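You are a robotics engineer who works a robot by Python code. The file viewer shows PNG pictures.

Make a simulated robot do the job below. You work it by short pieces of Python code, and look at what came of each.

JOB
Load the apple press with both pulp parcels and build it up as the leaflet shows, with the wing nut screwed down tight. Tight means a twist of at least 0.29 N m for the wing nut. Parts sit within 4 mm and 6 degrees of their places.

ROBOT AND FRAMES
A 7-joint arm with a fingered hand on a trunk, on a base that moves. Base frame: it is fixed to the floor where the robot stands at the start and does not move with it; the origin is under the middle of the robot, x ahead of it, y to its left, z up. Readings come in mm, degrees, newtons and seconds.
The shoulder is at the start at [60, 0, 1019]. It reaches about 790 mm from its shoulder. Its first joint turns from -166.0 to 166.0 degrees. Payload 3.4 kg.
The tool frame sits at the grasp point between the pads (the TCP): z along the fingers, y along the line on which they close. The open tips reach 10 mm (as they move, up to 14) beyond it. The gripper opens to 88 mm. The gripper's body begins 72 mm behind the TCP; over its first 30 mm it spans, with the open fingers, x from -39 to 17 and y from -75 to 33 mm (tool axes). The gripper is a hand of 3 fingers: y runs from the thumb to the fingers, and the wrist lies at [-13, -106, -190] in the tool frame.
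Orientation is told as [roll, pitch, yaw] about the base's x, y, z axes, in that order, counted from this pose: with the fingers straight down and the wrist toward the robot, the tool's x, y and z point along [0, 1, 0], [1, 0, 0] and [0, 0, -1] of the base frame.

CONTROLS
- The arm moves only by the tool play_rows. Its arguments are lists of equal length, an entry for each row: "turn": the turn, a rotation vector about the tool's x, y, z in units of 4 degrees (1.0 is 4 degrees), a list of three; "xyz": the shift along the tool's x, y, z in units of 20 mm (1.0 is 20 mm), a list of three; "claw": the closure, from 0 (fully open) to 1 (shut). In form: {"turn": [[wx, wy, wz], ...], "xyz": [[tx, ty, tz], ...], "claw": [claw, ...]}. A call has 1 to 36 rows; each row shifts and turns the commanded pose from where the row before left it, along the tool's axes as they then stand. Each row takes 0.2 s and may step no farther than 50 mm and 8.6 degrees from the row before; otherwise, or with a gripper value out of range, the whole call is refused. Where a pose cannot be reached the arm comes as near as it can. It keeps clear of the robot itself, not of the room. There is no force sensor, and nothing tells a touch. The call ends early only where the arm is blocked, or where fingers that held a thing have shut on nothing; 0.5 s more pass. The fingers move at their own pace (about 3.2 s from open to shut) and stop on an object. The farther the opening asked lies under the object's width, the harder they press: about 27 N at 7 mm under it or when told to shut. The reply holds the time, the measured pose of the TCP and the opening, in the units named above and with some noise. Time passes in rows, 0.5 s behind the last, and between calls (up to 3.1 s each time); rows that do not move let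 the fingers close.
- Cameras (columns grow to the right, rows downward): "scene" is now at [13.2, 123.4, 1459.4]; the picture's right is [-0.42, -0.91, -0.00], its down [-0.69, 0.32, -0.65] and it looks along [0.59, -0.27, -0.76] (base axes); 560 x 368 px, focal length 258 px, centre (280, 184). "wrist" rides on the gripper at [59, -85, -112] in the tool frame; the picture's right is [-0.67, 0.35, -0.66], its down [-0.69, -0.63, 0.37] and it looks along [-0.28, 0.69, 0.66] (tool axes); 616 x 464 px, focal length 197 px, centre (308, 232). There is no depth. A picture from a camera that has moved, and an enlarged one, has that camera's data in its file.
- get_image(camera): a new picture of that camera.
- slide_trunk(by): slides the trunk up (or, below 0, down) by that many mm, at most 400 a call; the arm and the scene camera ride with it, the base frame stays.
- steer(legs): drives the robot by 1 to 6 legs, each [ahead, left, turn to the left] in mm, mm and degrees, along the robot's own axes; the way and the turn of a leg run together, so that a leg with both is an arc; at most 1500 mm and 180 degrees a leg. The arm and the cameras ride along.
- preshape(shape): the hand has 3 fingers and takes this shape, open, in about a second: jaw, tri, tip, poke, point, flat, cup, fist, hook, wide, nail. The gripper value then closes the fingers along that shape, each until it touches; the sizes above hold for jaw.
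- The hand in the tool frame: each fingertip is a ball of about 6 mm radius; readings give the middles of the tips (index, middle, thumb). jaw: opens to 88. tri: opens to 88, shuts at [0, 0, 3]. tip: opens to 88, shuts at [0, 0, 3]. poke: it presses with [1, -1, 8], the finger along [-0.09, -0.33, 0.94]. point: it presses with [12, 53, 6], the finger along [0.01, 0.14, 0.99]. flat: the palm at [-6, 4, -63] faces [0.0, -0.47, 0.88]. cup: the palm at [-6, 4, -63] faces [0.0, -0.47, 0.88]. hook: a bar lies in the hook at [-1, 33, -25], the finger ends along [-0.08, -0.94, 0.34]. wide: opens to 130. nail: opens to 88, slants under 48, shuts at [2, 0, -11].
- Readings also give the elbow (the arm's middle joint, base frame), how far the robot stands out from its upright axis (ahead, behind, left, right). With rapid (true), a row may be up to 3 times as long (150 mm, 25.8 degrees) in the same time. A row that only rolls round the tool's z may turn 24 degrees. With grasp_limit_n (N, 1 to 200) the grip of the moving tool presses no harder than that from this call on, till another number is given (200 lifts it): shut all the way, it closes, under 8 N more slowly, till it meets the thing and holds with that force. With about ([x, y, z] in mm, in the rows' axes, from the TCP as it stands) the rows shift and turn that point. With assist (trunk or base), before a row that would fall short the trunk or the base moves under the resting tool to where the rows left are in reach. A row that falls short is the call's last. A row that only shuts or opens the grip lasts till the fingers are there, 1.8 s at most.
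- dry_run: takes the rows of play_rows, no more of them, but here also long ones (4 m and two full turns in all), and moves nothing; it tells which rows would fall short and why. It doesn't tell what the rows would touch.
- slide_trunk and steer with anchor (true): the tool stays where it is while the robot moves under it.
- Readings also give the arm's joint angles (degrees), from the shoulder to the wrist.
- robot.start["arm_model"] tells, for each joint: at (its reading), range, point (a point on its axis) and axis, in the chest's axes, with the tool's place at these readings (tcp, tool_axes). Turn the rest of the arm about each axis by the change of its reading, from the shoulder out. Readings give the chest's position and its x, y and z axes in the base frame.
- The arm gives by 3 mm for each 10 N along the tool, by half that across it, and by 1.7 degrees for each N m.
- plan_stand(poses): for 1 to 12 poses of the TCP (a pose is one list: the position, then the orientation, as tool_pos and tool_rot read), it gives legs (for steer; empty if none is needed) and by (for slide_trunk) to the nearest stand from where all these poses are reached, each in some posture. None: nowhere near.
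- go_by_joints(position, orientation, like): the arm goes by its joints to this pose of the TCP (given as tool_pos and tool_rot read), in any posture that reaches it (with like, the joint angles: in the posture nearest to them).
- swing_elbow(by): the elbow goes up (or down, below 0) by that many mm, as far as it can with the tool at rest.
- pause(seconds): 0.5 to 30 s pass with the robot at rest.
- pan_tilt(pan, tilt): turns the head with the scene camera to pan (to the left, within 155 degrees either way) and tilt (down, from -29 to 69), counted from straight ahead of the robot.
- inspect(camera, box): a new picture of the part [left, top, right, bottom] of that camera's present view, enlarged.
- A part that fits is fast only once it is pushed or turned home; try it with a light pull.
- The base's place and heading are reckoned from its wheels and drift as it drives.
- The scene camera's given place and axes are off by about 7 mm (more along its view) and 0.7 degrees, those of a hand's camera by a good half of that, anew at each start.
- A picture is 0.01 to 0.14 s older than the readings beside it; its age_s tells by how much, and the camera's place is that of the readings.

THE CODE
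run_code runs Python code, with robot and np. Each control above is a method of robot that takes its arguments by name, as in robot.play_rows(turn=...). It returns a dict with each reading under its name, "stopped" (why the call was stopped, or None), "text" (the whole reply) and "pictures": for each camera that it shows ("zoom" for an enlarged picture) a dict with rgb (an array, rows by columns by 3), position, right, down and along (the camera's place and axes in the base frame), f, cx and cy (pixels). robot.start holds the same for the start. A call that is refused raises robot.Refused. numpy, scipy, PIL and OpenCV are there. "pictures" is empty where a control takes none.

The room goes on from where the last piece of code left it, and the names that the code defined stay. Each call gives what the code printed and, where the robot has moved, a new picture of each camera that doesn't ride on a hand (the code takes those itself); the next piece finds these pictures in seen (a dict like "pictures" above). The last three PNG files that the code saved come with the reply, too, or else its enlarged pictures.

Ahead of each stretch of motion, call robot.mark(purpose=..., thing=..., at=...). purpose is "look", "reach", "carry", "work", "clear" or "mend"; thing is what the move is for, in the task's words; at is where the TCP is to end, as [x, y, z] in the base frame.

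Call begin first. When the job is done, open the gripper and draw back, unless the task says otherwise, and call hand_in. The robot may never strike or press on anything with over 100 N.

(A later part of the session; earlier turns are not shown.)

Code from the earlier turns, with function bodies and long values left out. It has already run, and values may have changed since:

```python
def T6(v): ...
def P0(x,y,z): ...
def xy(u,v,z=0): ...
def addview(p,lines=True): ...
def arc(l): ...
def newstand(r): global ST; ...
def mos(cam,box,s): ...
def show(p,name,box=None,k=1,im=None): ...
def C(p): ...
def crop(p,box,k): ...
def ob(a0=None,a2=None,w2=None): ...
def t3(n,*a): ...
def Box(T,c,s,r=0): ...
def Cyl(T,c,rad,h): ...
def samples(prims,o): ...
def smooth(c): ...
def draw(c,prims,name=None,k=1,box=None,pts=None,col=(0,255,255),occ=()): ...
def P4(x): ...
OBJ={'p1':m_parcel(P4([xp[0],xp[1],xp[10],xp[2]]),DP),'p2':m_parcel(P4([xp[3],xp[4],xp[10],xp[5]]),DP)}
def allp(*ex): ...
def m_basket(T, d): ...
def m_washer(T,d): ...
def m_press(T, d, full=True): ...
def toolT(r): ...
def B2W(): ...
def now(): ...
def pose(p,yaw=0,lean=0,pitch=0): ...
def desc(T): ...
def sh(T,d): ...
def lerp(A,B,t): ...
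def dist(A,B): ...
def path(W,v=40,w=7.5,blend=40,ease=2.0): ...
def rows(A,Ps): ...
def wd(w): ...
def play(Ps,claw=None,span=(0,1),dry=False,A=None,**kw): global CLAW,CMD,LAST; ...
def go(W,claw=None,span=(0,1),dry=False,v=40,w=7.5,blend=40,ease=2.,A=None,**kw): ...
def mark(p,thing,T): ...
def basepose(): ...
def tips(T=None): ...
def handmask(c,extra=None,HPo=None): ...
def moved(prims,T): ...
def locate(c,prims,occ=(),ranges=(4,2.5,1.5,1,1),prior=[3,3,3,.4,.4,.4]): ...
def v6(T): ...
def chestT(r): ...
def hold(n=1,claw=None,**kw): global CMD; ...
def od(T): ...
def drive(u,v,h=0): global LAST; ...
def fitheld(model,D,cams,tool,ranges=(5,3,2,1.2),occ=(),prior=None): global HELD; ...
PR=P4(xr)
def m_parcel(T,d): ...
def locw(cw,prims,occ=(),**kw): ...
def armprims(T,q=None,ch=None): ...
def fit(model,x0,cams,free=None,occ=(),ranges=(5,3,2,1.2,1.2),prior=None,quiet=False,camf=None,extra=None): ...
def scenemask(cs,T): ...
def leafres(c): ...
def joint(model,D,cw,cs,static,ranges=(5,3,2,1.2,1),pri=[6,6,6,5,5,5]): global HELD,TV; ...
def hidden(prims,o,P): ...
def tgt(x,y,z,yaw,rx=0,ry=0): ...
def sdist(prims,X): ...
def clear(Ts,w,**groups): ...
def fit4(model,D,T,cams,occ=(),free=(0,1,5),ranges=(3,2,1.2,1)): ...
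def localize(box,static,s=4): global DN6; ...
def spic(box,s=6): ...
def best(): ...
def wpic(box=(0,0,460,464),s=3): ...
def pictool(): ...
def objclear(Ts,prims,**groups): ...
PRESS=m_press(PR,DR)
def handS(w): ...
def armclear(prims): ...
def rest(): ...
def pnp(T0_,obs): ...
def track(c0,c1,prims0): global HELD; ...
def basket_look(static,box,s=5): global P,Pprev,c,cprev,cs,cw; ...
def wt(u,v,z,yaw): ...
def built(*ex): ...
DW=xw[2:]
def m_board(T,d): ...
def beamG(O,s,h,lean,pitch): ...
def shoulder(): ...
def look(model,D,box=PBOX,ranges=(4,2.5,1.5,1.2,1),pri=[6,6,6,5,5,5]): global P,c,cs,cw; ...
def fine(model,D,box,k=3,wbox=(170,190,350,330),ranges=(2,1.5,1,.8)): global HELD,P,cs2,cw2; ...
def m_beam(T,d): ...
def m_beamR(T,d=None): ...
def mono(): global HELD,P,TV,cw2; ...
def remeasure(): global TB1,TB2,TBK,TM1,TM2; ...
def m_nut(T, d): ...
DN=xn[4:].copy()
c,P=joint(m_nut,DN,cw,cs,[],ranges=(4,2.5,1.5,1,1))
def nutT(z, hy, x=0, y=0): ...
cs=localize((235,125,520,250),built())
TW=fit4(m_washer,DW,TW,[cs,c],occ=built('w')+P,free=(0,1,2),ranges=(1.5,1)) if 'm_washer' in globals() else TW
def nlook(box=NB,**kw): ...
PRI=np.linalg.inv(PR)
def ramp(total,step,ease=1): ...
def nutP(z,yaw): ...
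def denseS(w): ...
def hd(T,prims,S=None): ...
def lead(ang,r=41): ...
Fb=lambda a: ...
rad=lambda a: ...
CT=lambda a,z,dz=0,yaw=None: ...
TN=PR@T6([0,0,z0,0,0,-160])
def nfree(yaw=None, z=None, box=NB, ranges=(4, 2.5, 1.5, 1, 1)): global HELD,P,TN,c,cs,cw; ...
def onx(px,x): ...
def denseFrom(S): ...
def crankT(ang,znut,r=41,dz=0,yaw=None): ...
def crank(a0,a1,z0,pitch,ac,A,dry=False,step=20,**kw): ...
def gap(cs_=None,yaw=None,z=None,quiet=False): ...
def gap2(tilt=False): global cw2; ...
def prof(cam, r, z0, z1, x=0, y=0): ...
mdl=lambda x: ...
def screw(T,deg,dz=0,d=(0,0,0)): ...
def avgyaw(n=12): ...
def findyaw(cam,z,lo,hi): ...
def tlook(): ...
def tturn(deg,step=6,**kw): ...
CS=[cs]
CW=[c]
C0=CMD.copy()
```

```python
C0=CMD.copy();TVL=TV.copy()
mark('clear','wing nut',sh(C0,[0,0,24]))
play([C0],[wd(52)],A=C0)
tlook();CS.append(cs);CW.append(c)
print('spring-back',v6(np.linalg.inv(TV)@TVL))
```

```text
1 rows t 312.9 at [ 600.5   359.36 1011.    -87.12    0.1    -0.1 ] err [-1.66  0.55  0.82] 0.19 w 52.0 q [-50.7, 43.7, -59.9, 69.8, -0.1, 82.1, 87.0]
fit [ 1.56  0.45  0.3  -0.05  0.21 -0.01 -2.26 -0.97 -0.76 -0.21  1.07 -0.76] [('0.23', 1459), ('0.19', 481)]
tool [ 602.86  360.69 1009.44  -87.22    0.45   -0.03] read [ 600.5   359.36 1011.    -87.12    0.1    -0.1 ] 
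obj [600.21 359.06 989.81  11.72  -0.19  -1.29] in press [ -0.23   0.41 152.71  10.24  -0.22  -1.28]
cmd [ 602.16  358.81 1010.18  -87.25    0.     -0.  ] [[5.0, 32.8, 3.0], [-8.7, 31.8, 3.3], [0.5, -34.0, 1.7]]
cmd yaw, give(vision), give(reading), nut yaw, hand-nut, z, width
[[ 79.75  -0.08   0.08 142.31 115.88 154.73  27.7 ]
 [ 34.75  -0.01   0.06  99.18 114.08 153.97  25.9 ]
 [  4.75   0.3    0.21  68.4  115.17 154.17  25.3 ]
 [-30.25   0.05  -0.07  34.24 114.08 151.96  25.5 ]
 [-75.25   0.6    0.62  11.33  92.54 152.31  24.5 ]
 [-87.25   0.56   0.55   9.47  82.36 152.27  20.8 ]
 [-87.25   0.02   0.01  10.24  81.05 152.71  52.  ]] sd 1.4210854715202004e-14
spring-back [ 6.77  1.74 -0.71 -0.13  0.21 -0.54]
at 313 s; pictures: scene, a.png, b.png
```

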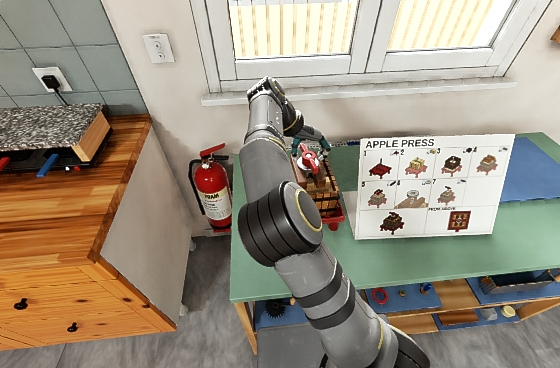

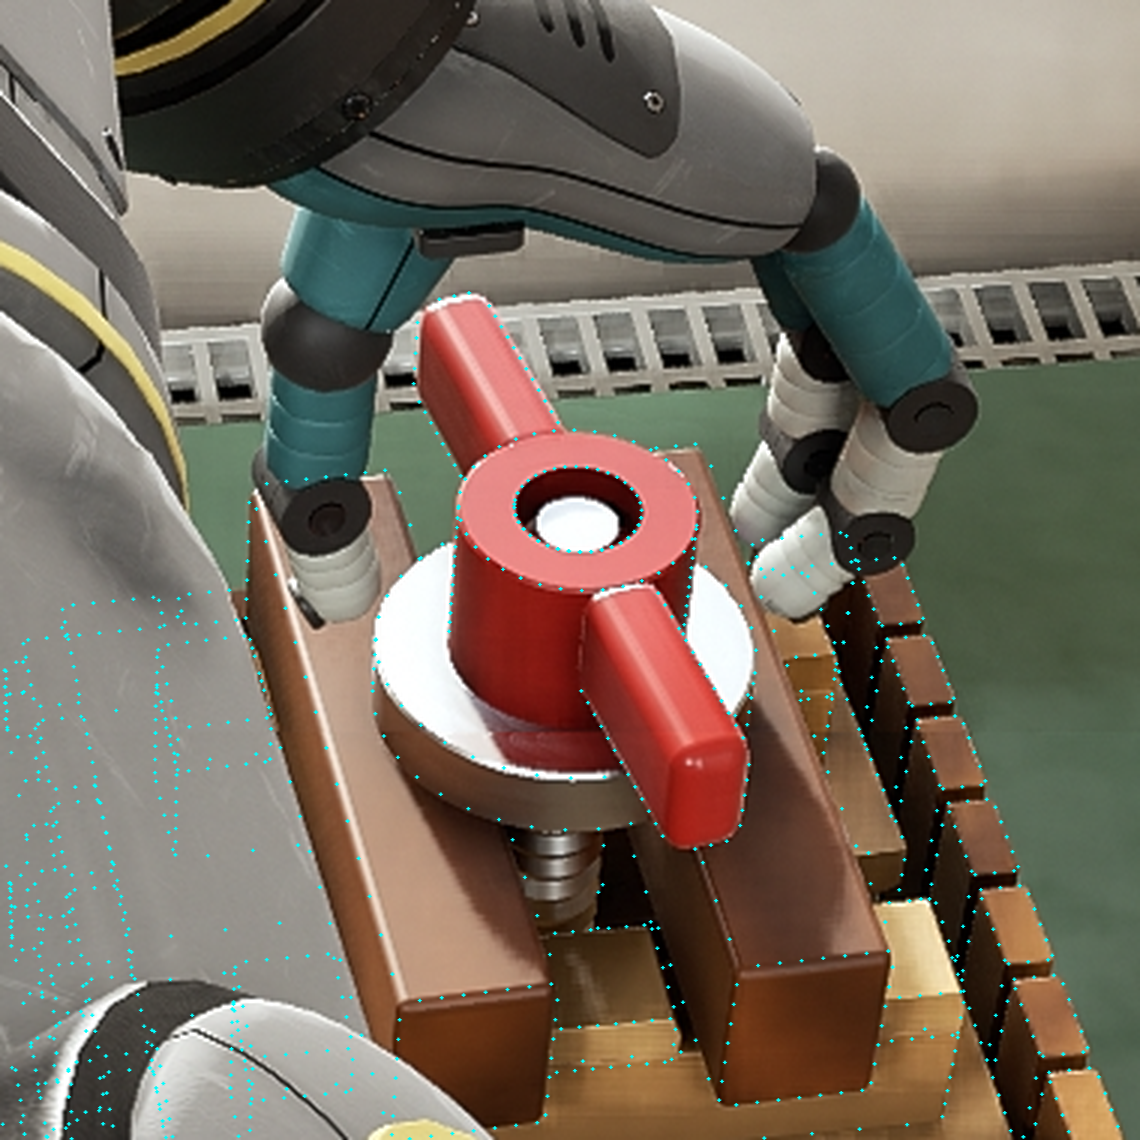

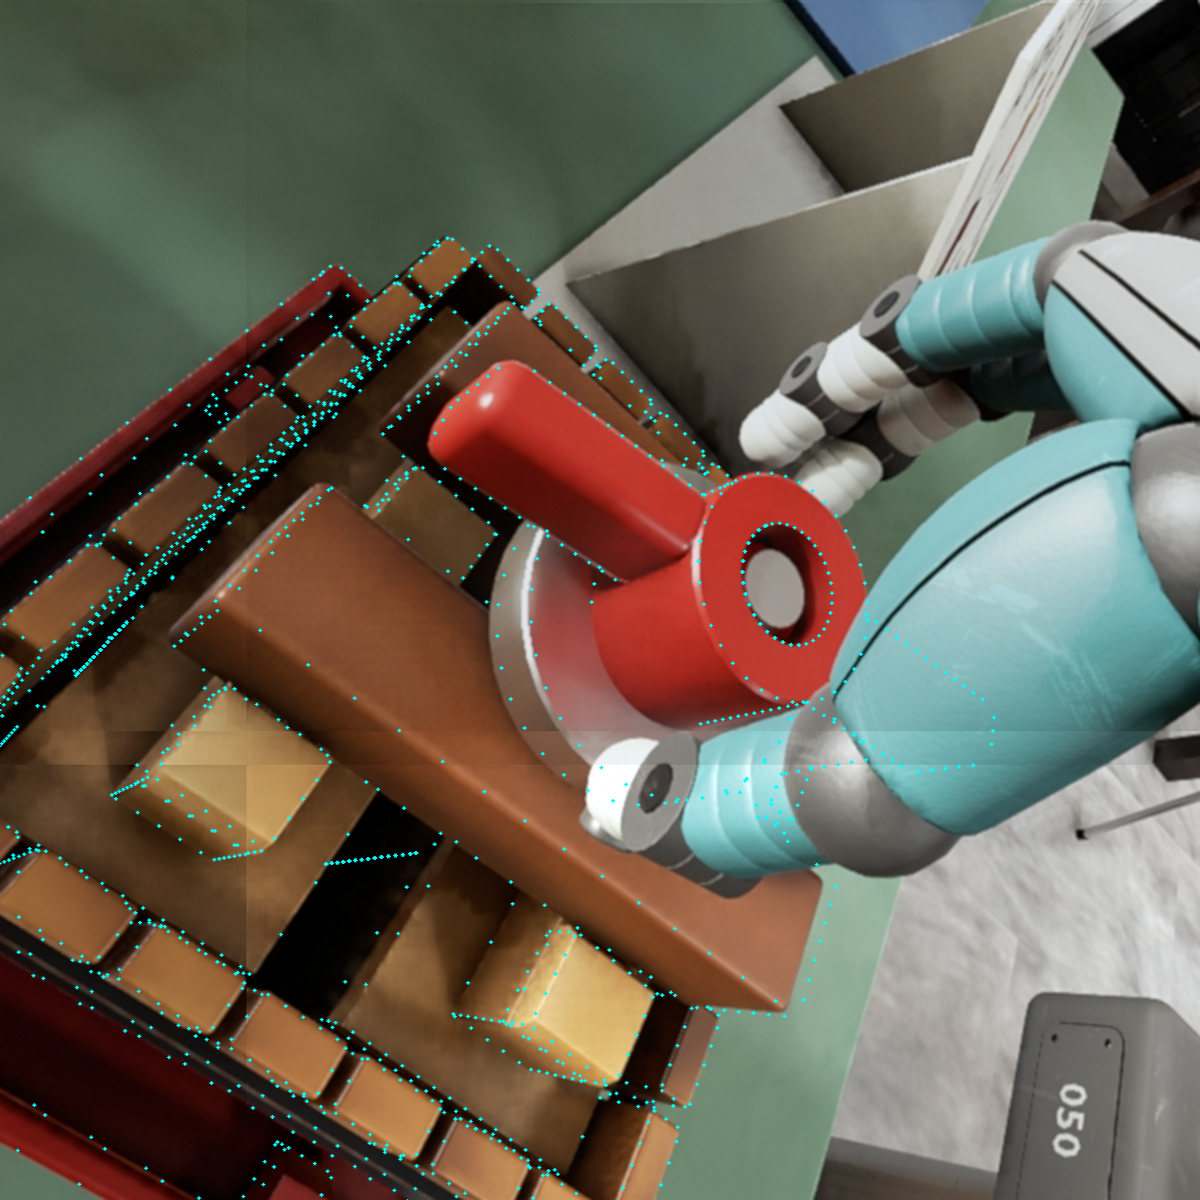

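```python
AX=PR@T6([-.7,.4,0,0,0,0]);AXI=np.linalg.inv(AX)
wy=od(TN)[3];Pn=m_nut(AX@T6([0,0,152.5,0,0,wy-1.48]),DN)
WO=72
def wingT(phi,dz=0): return pose((AX@np.r_[0,0,173+dz,1])[:3],wy+phi)@T6([4.2,.5,0,0,0,0])
S72=denseS(WO)
for phi in (32,28,25,23,21,18): 
    T=wingT(phi);print(phi,'far wing %.1f near wing %.1f stack %.1f'%(hd(T,Pn[3:],S72),hd(T,Pn[2:3],S72),hd(T,built(),S72)))
A=TV.copy()
Ps=path([A,screw(A,-30,26),wingT(22,26),wingT(31,22),wingT(31,0)],[12,30,12,10],8.4,[8,2,4],1.)
print([(round(desc(T)[3]),round(float(hd(T,Pn,denseS(np.interp(i,[2,9],[52,WO])))))) for i,T in enumerate(Ps)])
r=play(Ps,A=A,dry=True)
```

```text
32 far wing 6.3 near wing 6.2 stack 14.8
28 far wing 3.5 near wing 3.5 stack 14.9
25 far wing 1.4 near wing 1.5 stack 14.9
23 far wing -0.0 near wing 0.1 stack 14.9
21 far wing -1.5 near wing -1.3 stack 14.9
18 far wing -3.7 near wing -3.4 stack 14.9
[(-83, 7), (-75, 7), (-67, 9), (-59, 12), (-51, 14), (-42, 16), (-34, 15), (-26, 13), (-18, 11), (-10, 10), (-2, 10), (7, 10), (15, 9), (23, 9), (31, 9), (39, 10), (43, 6), (43, 6), (43, 6)]
19 rows: every row is in reach
fingertips at the last pose, as now bent (base frame): [[707.0, 211.0, 1008.0], [713.0, 198.0, 1008.0], [649.0, 178.0, 1009.0]]
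at 313 s; pictures: scene
```

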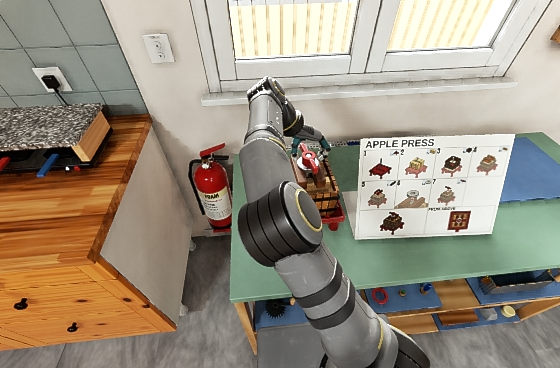

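```python
mark('reach','wing nut',Ps[-1])
play(Ps,[float(np.interp(i,[1,7],[wd(52),wd(WO)])) for i in range(len(Ps))],A=A)
tlook();CS.append(cs);CW.append(c)
def tipsN(): print('tips in nut frame',(tips(TV)-TN[:3,3])@TN[:3,:3])
tipsN();x,_=gap()
```

```text
19 rows t 317.2 at [ 596.33  361.   1010.3    42.68    0.3    -0.2 ] err [-0.92 -1.47  0.2 ] 0.36 w 70.9 q [-19.6, 17.6, -32.9, 92.3, 47.1, 57.8, -74.2]
fit [-0.67 -0.1  -1.52 -0.02 -0.19  0.13  1.86 -0.43  1.21  0.23  0.34  0.43] [('0.17', 1386), ('0.21', 1881)]
tool [ 596.38  361.19 1010.61   42.71    0.04   -0.16] read [ 596.33  361.   1010.3    42.68    0.3    -0.2 ] 
obj [599.14 359.11 990.11  10.66  -0.04   0.25] in press [ -1.3    0.49 153.     9.18  -0.04   0.26]
cmd [ 597.25  362.46 1010.1    42.72    0.     -0.  ] [[4.9, 42.2, 3.3], [-10.5, 42.3, 3.4], [0.4, -42.1, 1.9]]
cmd yaw, give(vision), give(reading), nut yaw, hand-nut, z, width
[[ 79.75  -0.08   0.08 142.31 115.88 154.73  27.7 ]
 [ 34.75  -0.01   0.06  99.18 114.08 153.97  25.9 ]
 [  4.75   0.3    0.21  68.4  115.17 154.17  25.3 ]
 [-30.25   0.05  -0.07  34.24 114.08 151.96  25.5 ]
 [-75.25   0.6    0.62  11.33  92.54 152.31  24.5 ]
 [-87.25   0.56   0.55   9.47  82.36 152.27  20.8 ]
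 [-87.25   0.02   0.01  10.24  81.05 152.71  52.  ]
 [ 42.72  -0.02   0.11   9.18  32.04 153.    70.9 ]] sd 7.105427357601002e-15
tips in nut frame [[ 30.76  29.1   17.22]
 [ 39.02  16.1   17.15]
 [-38.31 -19.44  18.56]]
fit [151.88   9.56 141.14   0.23   0.54] [('0.15', 200)]
nut z 151.88 yaw 9.56 washer top 152.02 gap -0.14
at 317 s; pictures: scene, a.png, b.png
```

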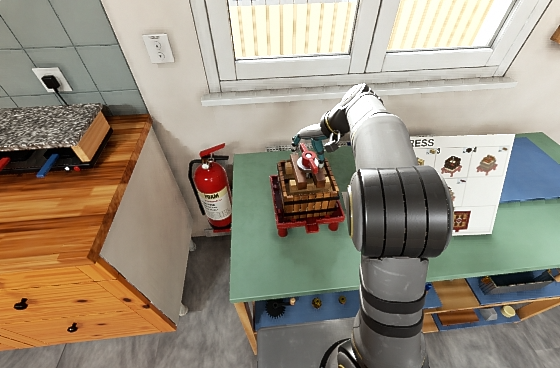

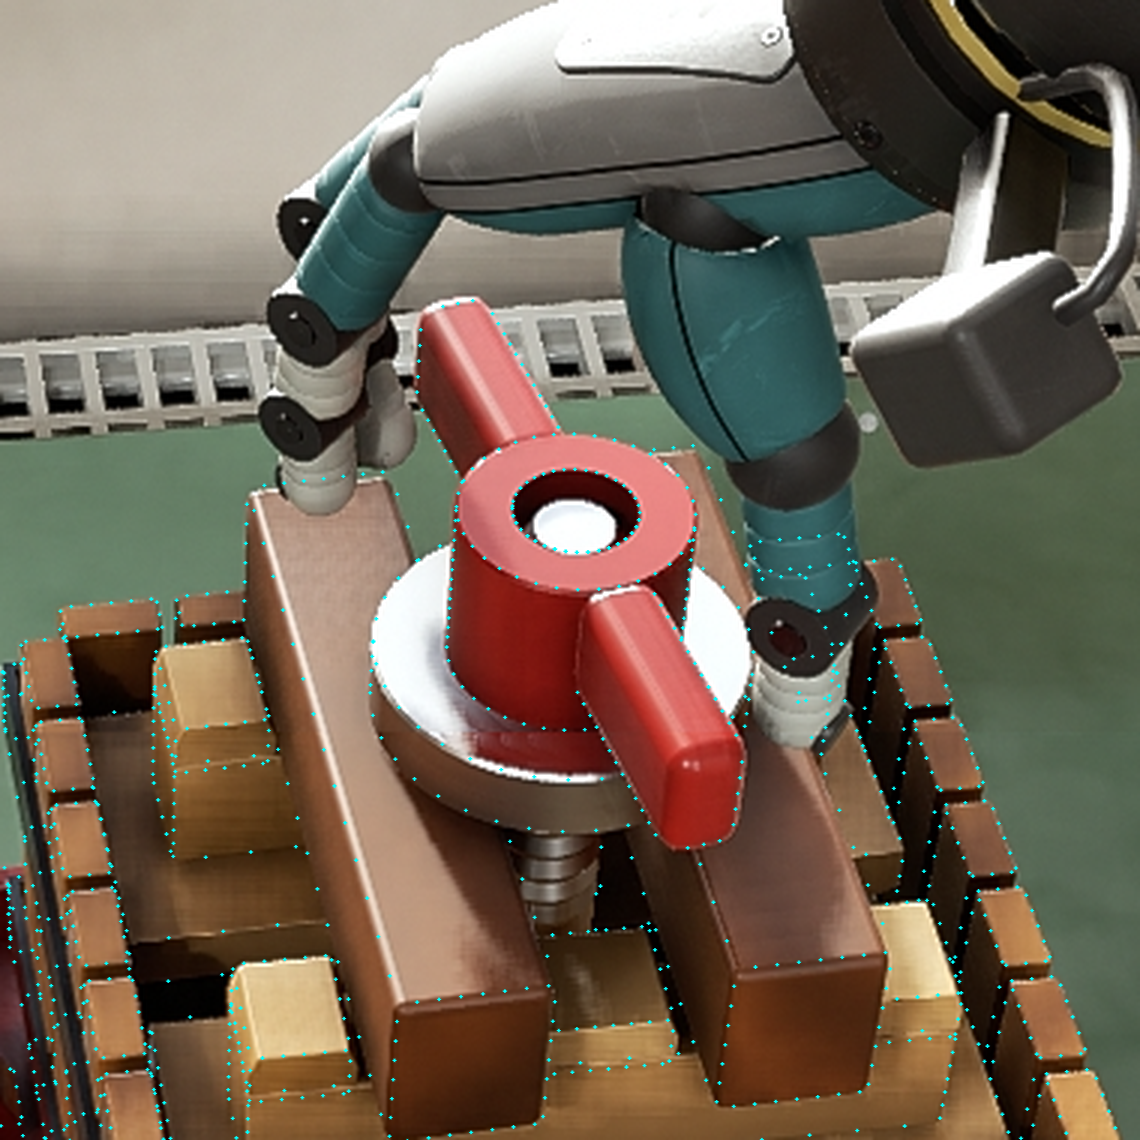

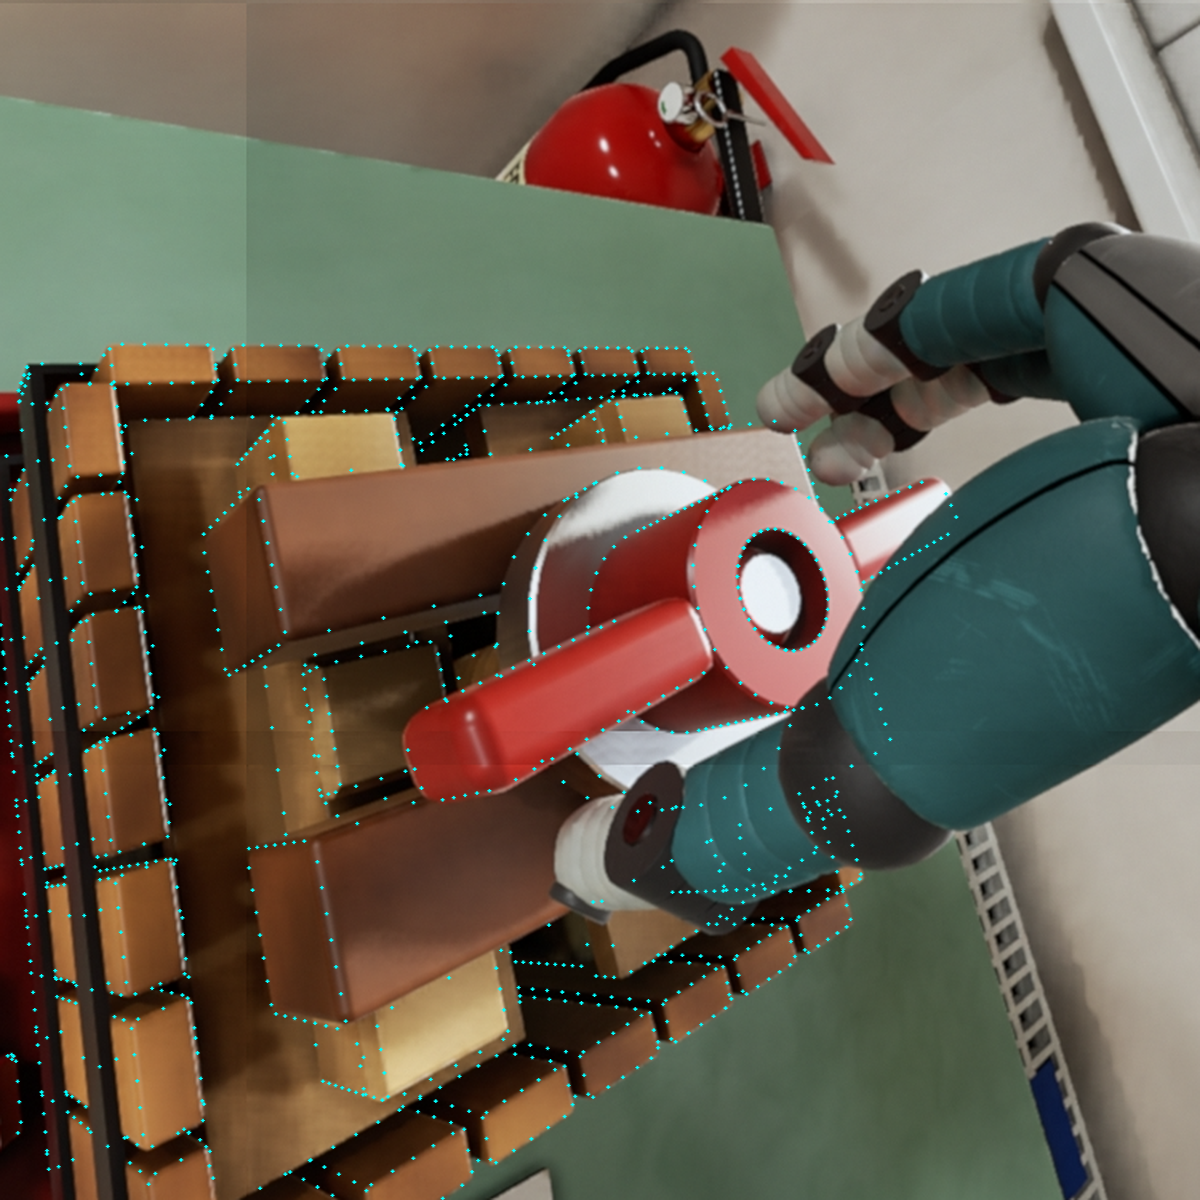

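```python
C0=CMD.copy();mark('work','wing nut',screw(C0,16))
play([screw(C0,16*t,0,np.array([0,1.3,0])*min(1,2*t)) for t in (.15,.4,.62,.8,.93,1)],A=C0)
tlook();CS.append(cs);CW.append(c);tipsN();x,_=gap()
```

```text
6 rows t 319.0 at [ 595.62  361.61 1010.     27.38    0.3    -0.3 ] err [-2.68 -2.7  -0.1 ] 0.78 w 72.2 q [-26.3, 12.9, -35.4, 98.1, 39.5, 46.1, -55.7]
fit [-0.46  1.   -0.18 -0.2  -0.12  0.04  1.35 -2.    0.36 -0.02  0.11 -1.47] [('0.17', 1413), ('0.21', 1835)]
tool [ 596.73  363.3  1010.96   27.24    0.23   -0.12] read [ 595.62  361.61 1010.     27.38    0.3    -0.3 ] 
obj [599.33 359.15 989.95  10.59   0.11  -0.2 ] in press [ -1.1    0.52 152.84   9.11   0.1   -0.2 ]
cmd [ 598.29  364.31 1010.1    26.72    0.     -0.  ] [[4.9, 42.2, 3.3], [-6.7, 43.8, 3.2], [-2.5, -45.0, 1.5]]
cmd yaw, give(vision), give(reading), nut yaw, hand-nut, z, width
[[ 79.75  -0.08   0.08 142.31 115.88 154.73  27.7 ]
 [ 34.75  -0.01   0.06  99.18 114.08 153.97  25.9 ]
 [  4.75   0.3    0.21  68.4  115.17 154.17  25.3 ]
 [-30.25   0.05  -0.07  34.24 114.08 151.96  25.5 ]
 [-75.25   0.6    0.62  11.33  92.54 152.31  24.5 ]
 [-87.25   0.56   0.55   9.47  82.36 152.27  20.8 ]
 [-87.25   0.02   0.01  10.24  81.05 152.71  52.  ]
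 [ 42.72  -0.02   0.11   9.18  32.04 153.    70.9 ]
 [ 26.72   0.52   0.56   9.11  16.65 152.84  72.2 ]] sd 0.0
tips in nut frame [[ 37.28  21.38  17.48]
 [ 42.14  10.73  17.52]
 [-44.13 -10.7   19.78]]
fit [151.64   9.01 140.96   0.19   0.61] [('0.15', 116)]
nut z 151.64 yaw 9.01 washer top 151.84 gap -0.20
at 319 s; pictures: scene, a.png, b.png
```

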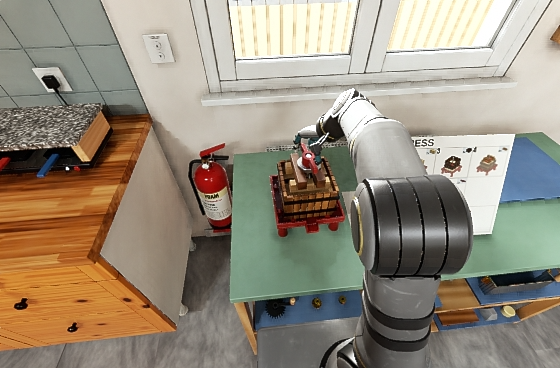

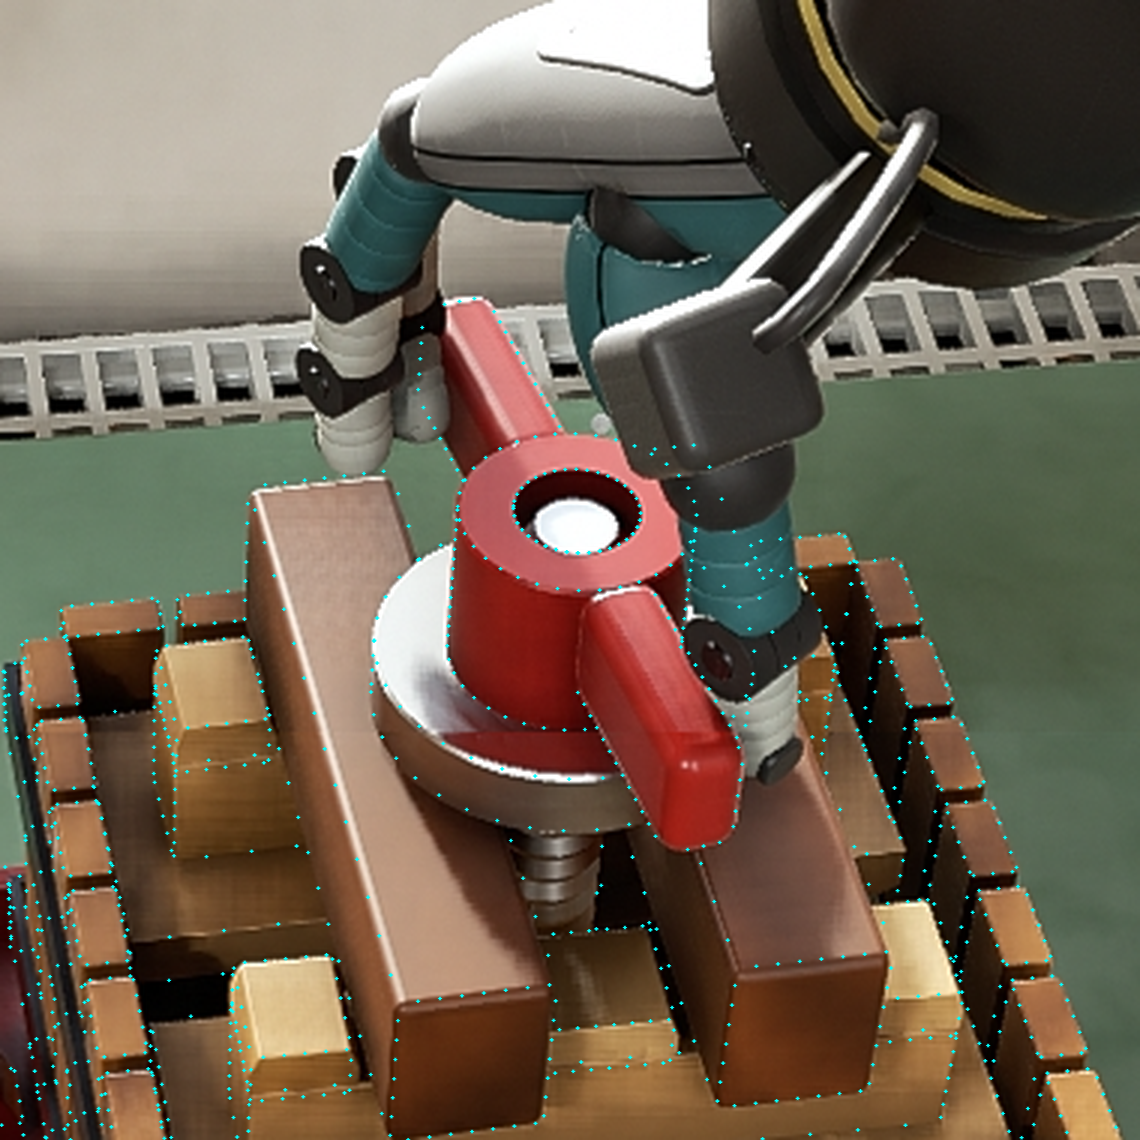

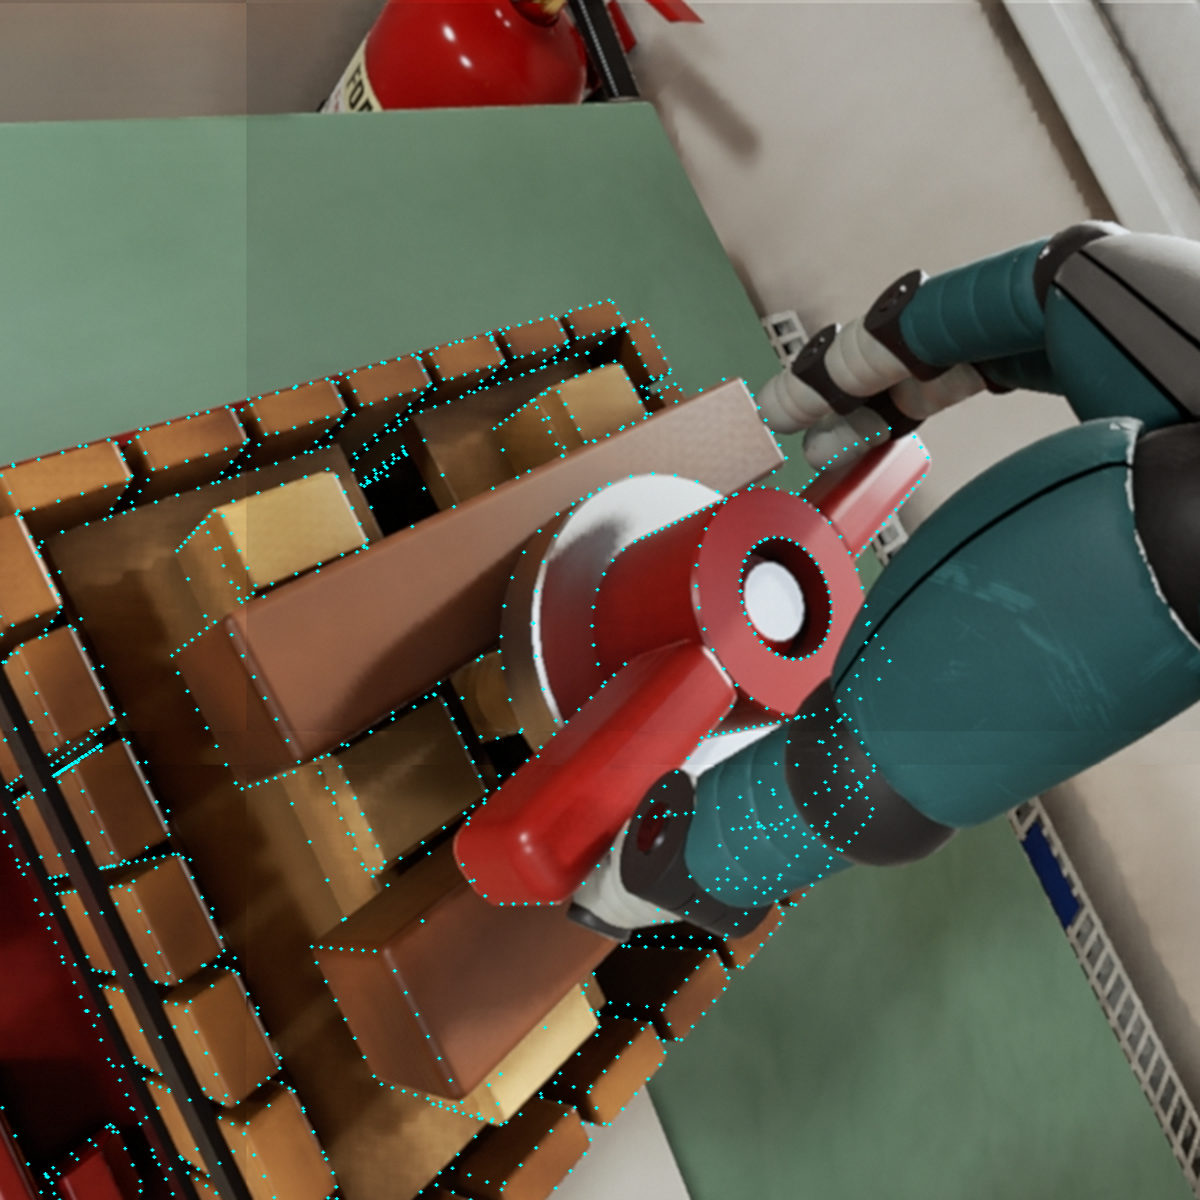

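```python
C0=CMD.copy();mark('work','wing nut',screw(C0,9))
play([screw(C0,9*t,0,np.array([.8,0,-.5])*t) for t in (.2,.5,.8,1)],A=C0)
tlook();CS.append(cs);CW.append(c);tipsN();x,_=gap()
```

```text
4 rows t 321.2 at [ 598.64  364.01 1010.4    19.78    0.4    -0.3 ] err [-1.29 -0.46  0.8 ] 2.12 w 70.9 q [-30.0, 11.4, -36.9, 100.0, 33.8, 41.1, -44.4]
fit [-1.13  0.63 -0.49 -0.28 -0.06 -0.02  1.75 -2.15  0.41 -0.09  0.41 -3.8 ] [('0.18', 1339), ('0.23', 1725)]
tool [ 597.84  363.39 1010.77   19.74    0.29   -0.03] read [ 598.64  364.01 1010.4    19.78    0.4    -0.3 ] 
obj [599.26 359.16 990.     2.41   0.48  -0.23] in press [ -1.17   0.53 152.89   0.93   0.48  -0.25]
cmd [ 599.94  364.47 1009.6    17.72    0.     -0.  ] [[4.9, 42.2, 3.3], [-7.5, 42.0, 2.6], [-1.1, -43.2, 1.9]]
cmd yaw, give(vision), give(reading), nut yaw, hand-nut, z, width
[[ 79.75  -0.08   0.08 142.31 115.88 154.73  27.7 ]
 [ 34.75  -0.01   0.06  99.18 114.08 153.97  25.9 ]
 [  4.75   0.3    0.21  68.4  115.17 154.17  25.3 ]
 [-30.25   0.05  -0.07  34.24 114.08 151.96  25.5 ]
 [-75.25   0.6    0.62  11.33  92.54 152.31  24.5 ]
 [-87.25   0.56   0.55   9.47  82.36 152.27  20.8 ]
 [-87.25   0.02   0.01  10.24  81.05 152.71  52.  ]
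 [ 42.72  -0.02   0.11   9.18  32.04 153.    70.9 ]
 [ 26.72   0.52   0.56   9.11  16.65 152.84  72.2 ]
 [ 17.72   2.01   1.99   0.93  17.33 152.89  70.9 ]] sd 3.552713678800501e-15
tips in nut frame [[ 37.66  21.69  17.13]
 [ 41.16   9.8   17.85]
 [-42.07  -9.46  19.16]]
fit [151.31   1.1  141.22   0.29   0.73] [('0.19', 61)]
nut z 151.31 yaw 1.10 washer top 152.10 gap -0.80
at 321 s; pictures: scene, a.png, b.png
```

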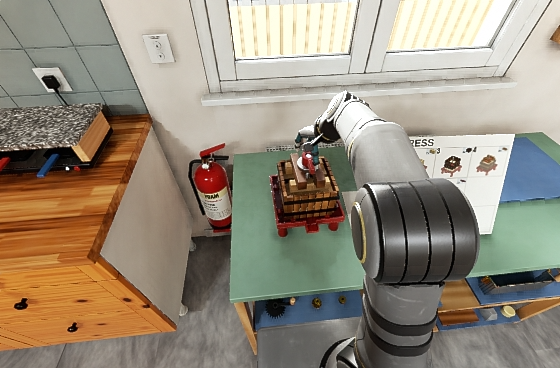

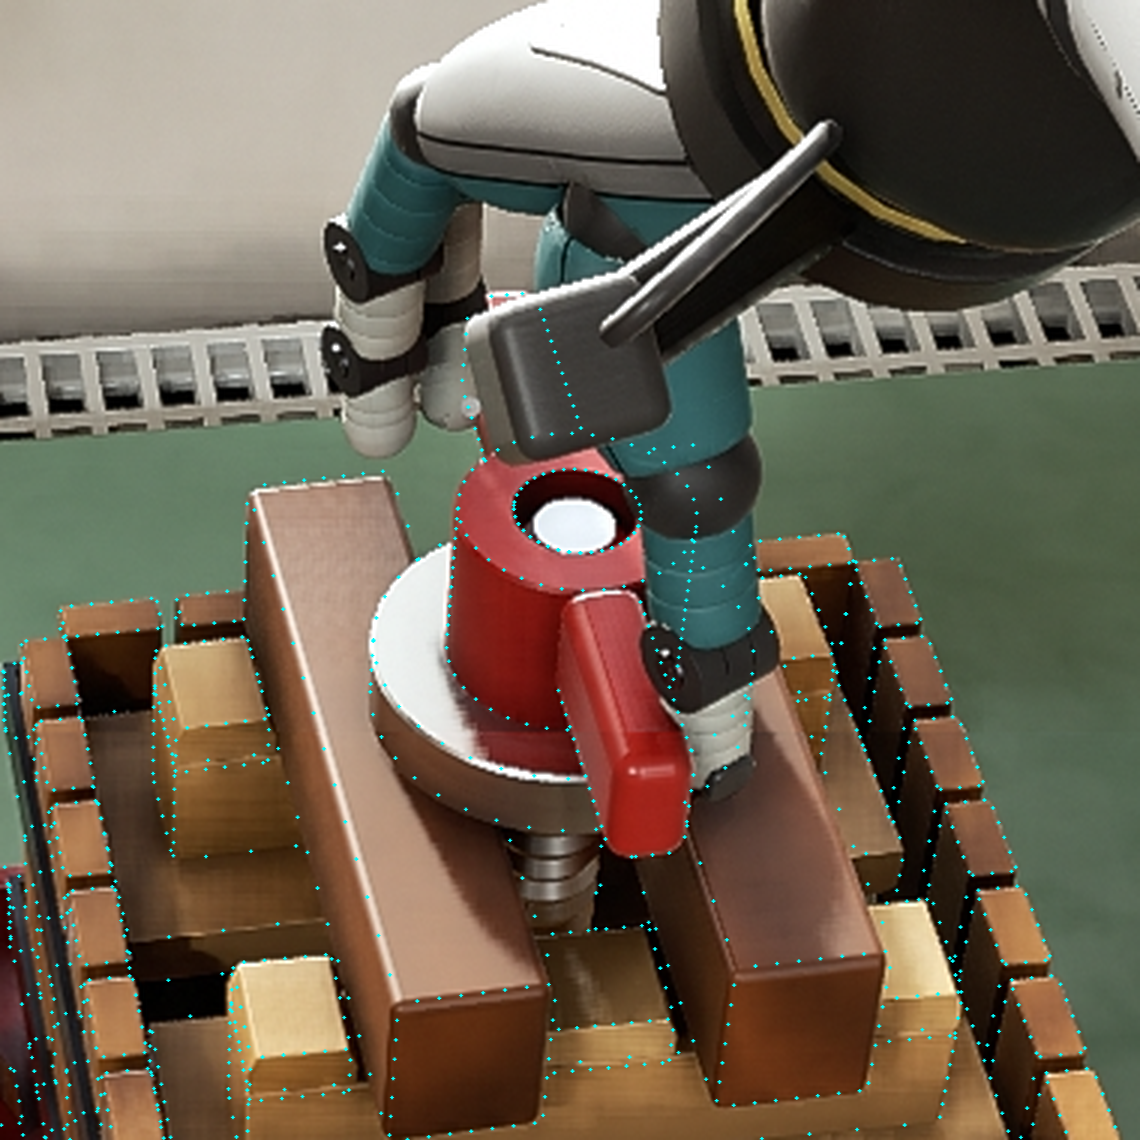

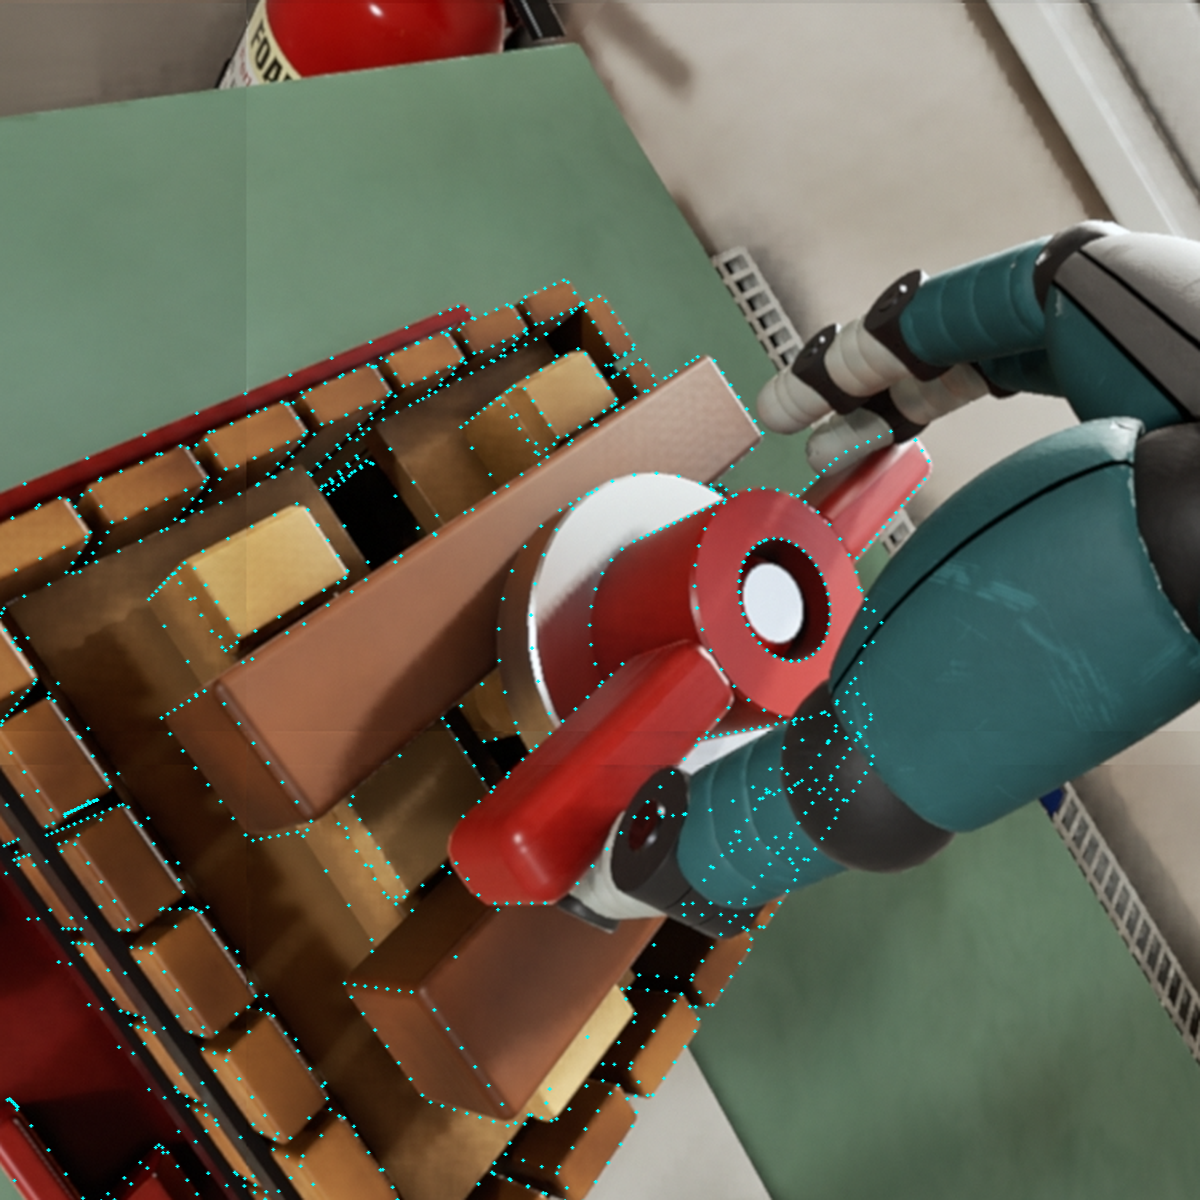

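```python
C0=CMD.copy();E=pose([520,320,1105],46)
mark('clear','wing nut',E)
Ps=path([C0,screw(C0,-14,1),screw(C0,-18,35),E],[10,16,35],7,[2,15],1.)
play(Ps,A=C0)
nfree(1,152.8,box=(250,110,365,245));x,Pn=gap();OBJ['n']=P
remeasure()
TW=fit4(m_washer,DW,TW,[cs,c],occ=built('w')+P,free=(0,1,2),ranges=(1.5,1))
xp=fit(lambda x:moved(PRESS,PR@T6(x)@PRI),np.zeros(6),[cs],free=[0,1,5],occ=built()[len(PRESS):]+P,ranges=(2,1.2,1))
draw(cs,[],'a.png',k=1.6);draw(c,[],'b.png',box=(350,450,1150,1250),k=1.5)
show(robot.get_image(camera='scene')['pictures']['scene'],'c.png',k=2.2)
```

```text
8 rows t 323.4 at [ 519.46  318.49 1105.6    46.08    0.3     0.  ] err [-0.54 -1.51  0.6 ] 0.31 w 72.5 q [-21.7, 0.8, -39.3, 92.9, 35.2, 72.2, -70.6]
leaflet pts 25 0.12
fit [-0.8  -0.57 -0.29 -0.17 -0.21 -0.01 -0.24 -1.19  0.11  0.2  -0.33 -2.23] [('0.27', 1650), ('0.22', 2027)]
tool [ 519.67  318.24 1105.41   46.01    0.14   -0.06] read [ 519.46  318.49 1105.6    46.08    0.3     0.  ] 
obj [599.11 359.05 990.31   4.73  -0.38  -0.37] in press [ -1.32   0.43 153.2    3.25  -0.39  -0.36]
cmd [ 520.  320. 1105.   46.    0.   -0.] [[4.9, 42.2, 3.3], [-9.3, 42.0, 3.6], [0.4, -43.0, 3.1]]
fit [151.86   3.3  141.17   0.2    0.8 ] [('0.15', 225)]
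nut z 151.86 yaw 3.30 washer top 152.05 gap -0.19
fit [ 1.63  0.02 -1.61  0.    0.   -0.48] [('0.20', 69), ('0.18', 54)]
[599.28 384.97 949.73   2.91   0.     0.  ] in press [ -0.48  26.34 112.63   1.43   0.     0.  ]
fit [ 1.05 -0.25 -1.25  0.    0.   -0.54] [('0.29', 52), ('0.12', 68)]
[599.99 334.16 949.98   2.24   0.42   0.18] in press [ -1.09 -24.47 112.88   0.76   0.42   0.17]
fit [ 0.07  0.15 -0.03  0.    0.   -0.22] [('0.26', 123), ('0.27', 98)]
[637.31 361.07 913.51  92.9    0.     0.  ] in press [36.92  1.46 76.41 91.42  0.    0.  ]
fit [ 0.16 -0.14 -0.2   0.    0.   -0.09] [('0.27', 172), ('0.27', 159)]
[562.97 357.92 913.54  90.63  -0.22  -0.24] in press [-37.48   0.23  76.43  89.15  -0.23  -0.23]
fit [-0.01  0.01  0.01  0.    0.    0.01] [('0.17', 1046), ('0.24', 800)]
[600.71 358.28 838.65   1.6   -0.05   0.07] in press [ 0.26 -0.38  1.55  0.12 -0.05  0.08]
fit [ 0.51  0.31 -1.1   0.    0.    0.  ] [('0.19', 45), ('0.21', 41)]
[600.65 359.26 978.22   1.48   0.15  -0.64] in press [  0.22   0.6  141.12  -0.     0.14  -0.65]
fit [-0.33  0.14  0.    0.    0.   -0.07] [('0.25', 330)]
at 323 s; pictures: scene, a.png, b.png, c.png
```

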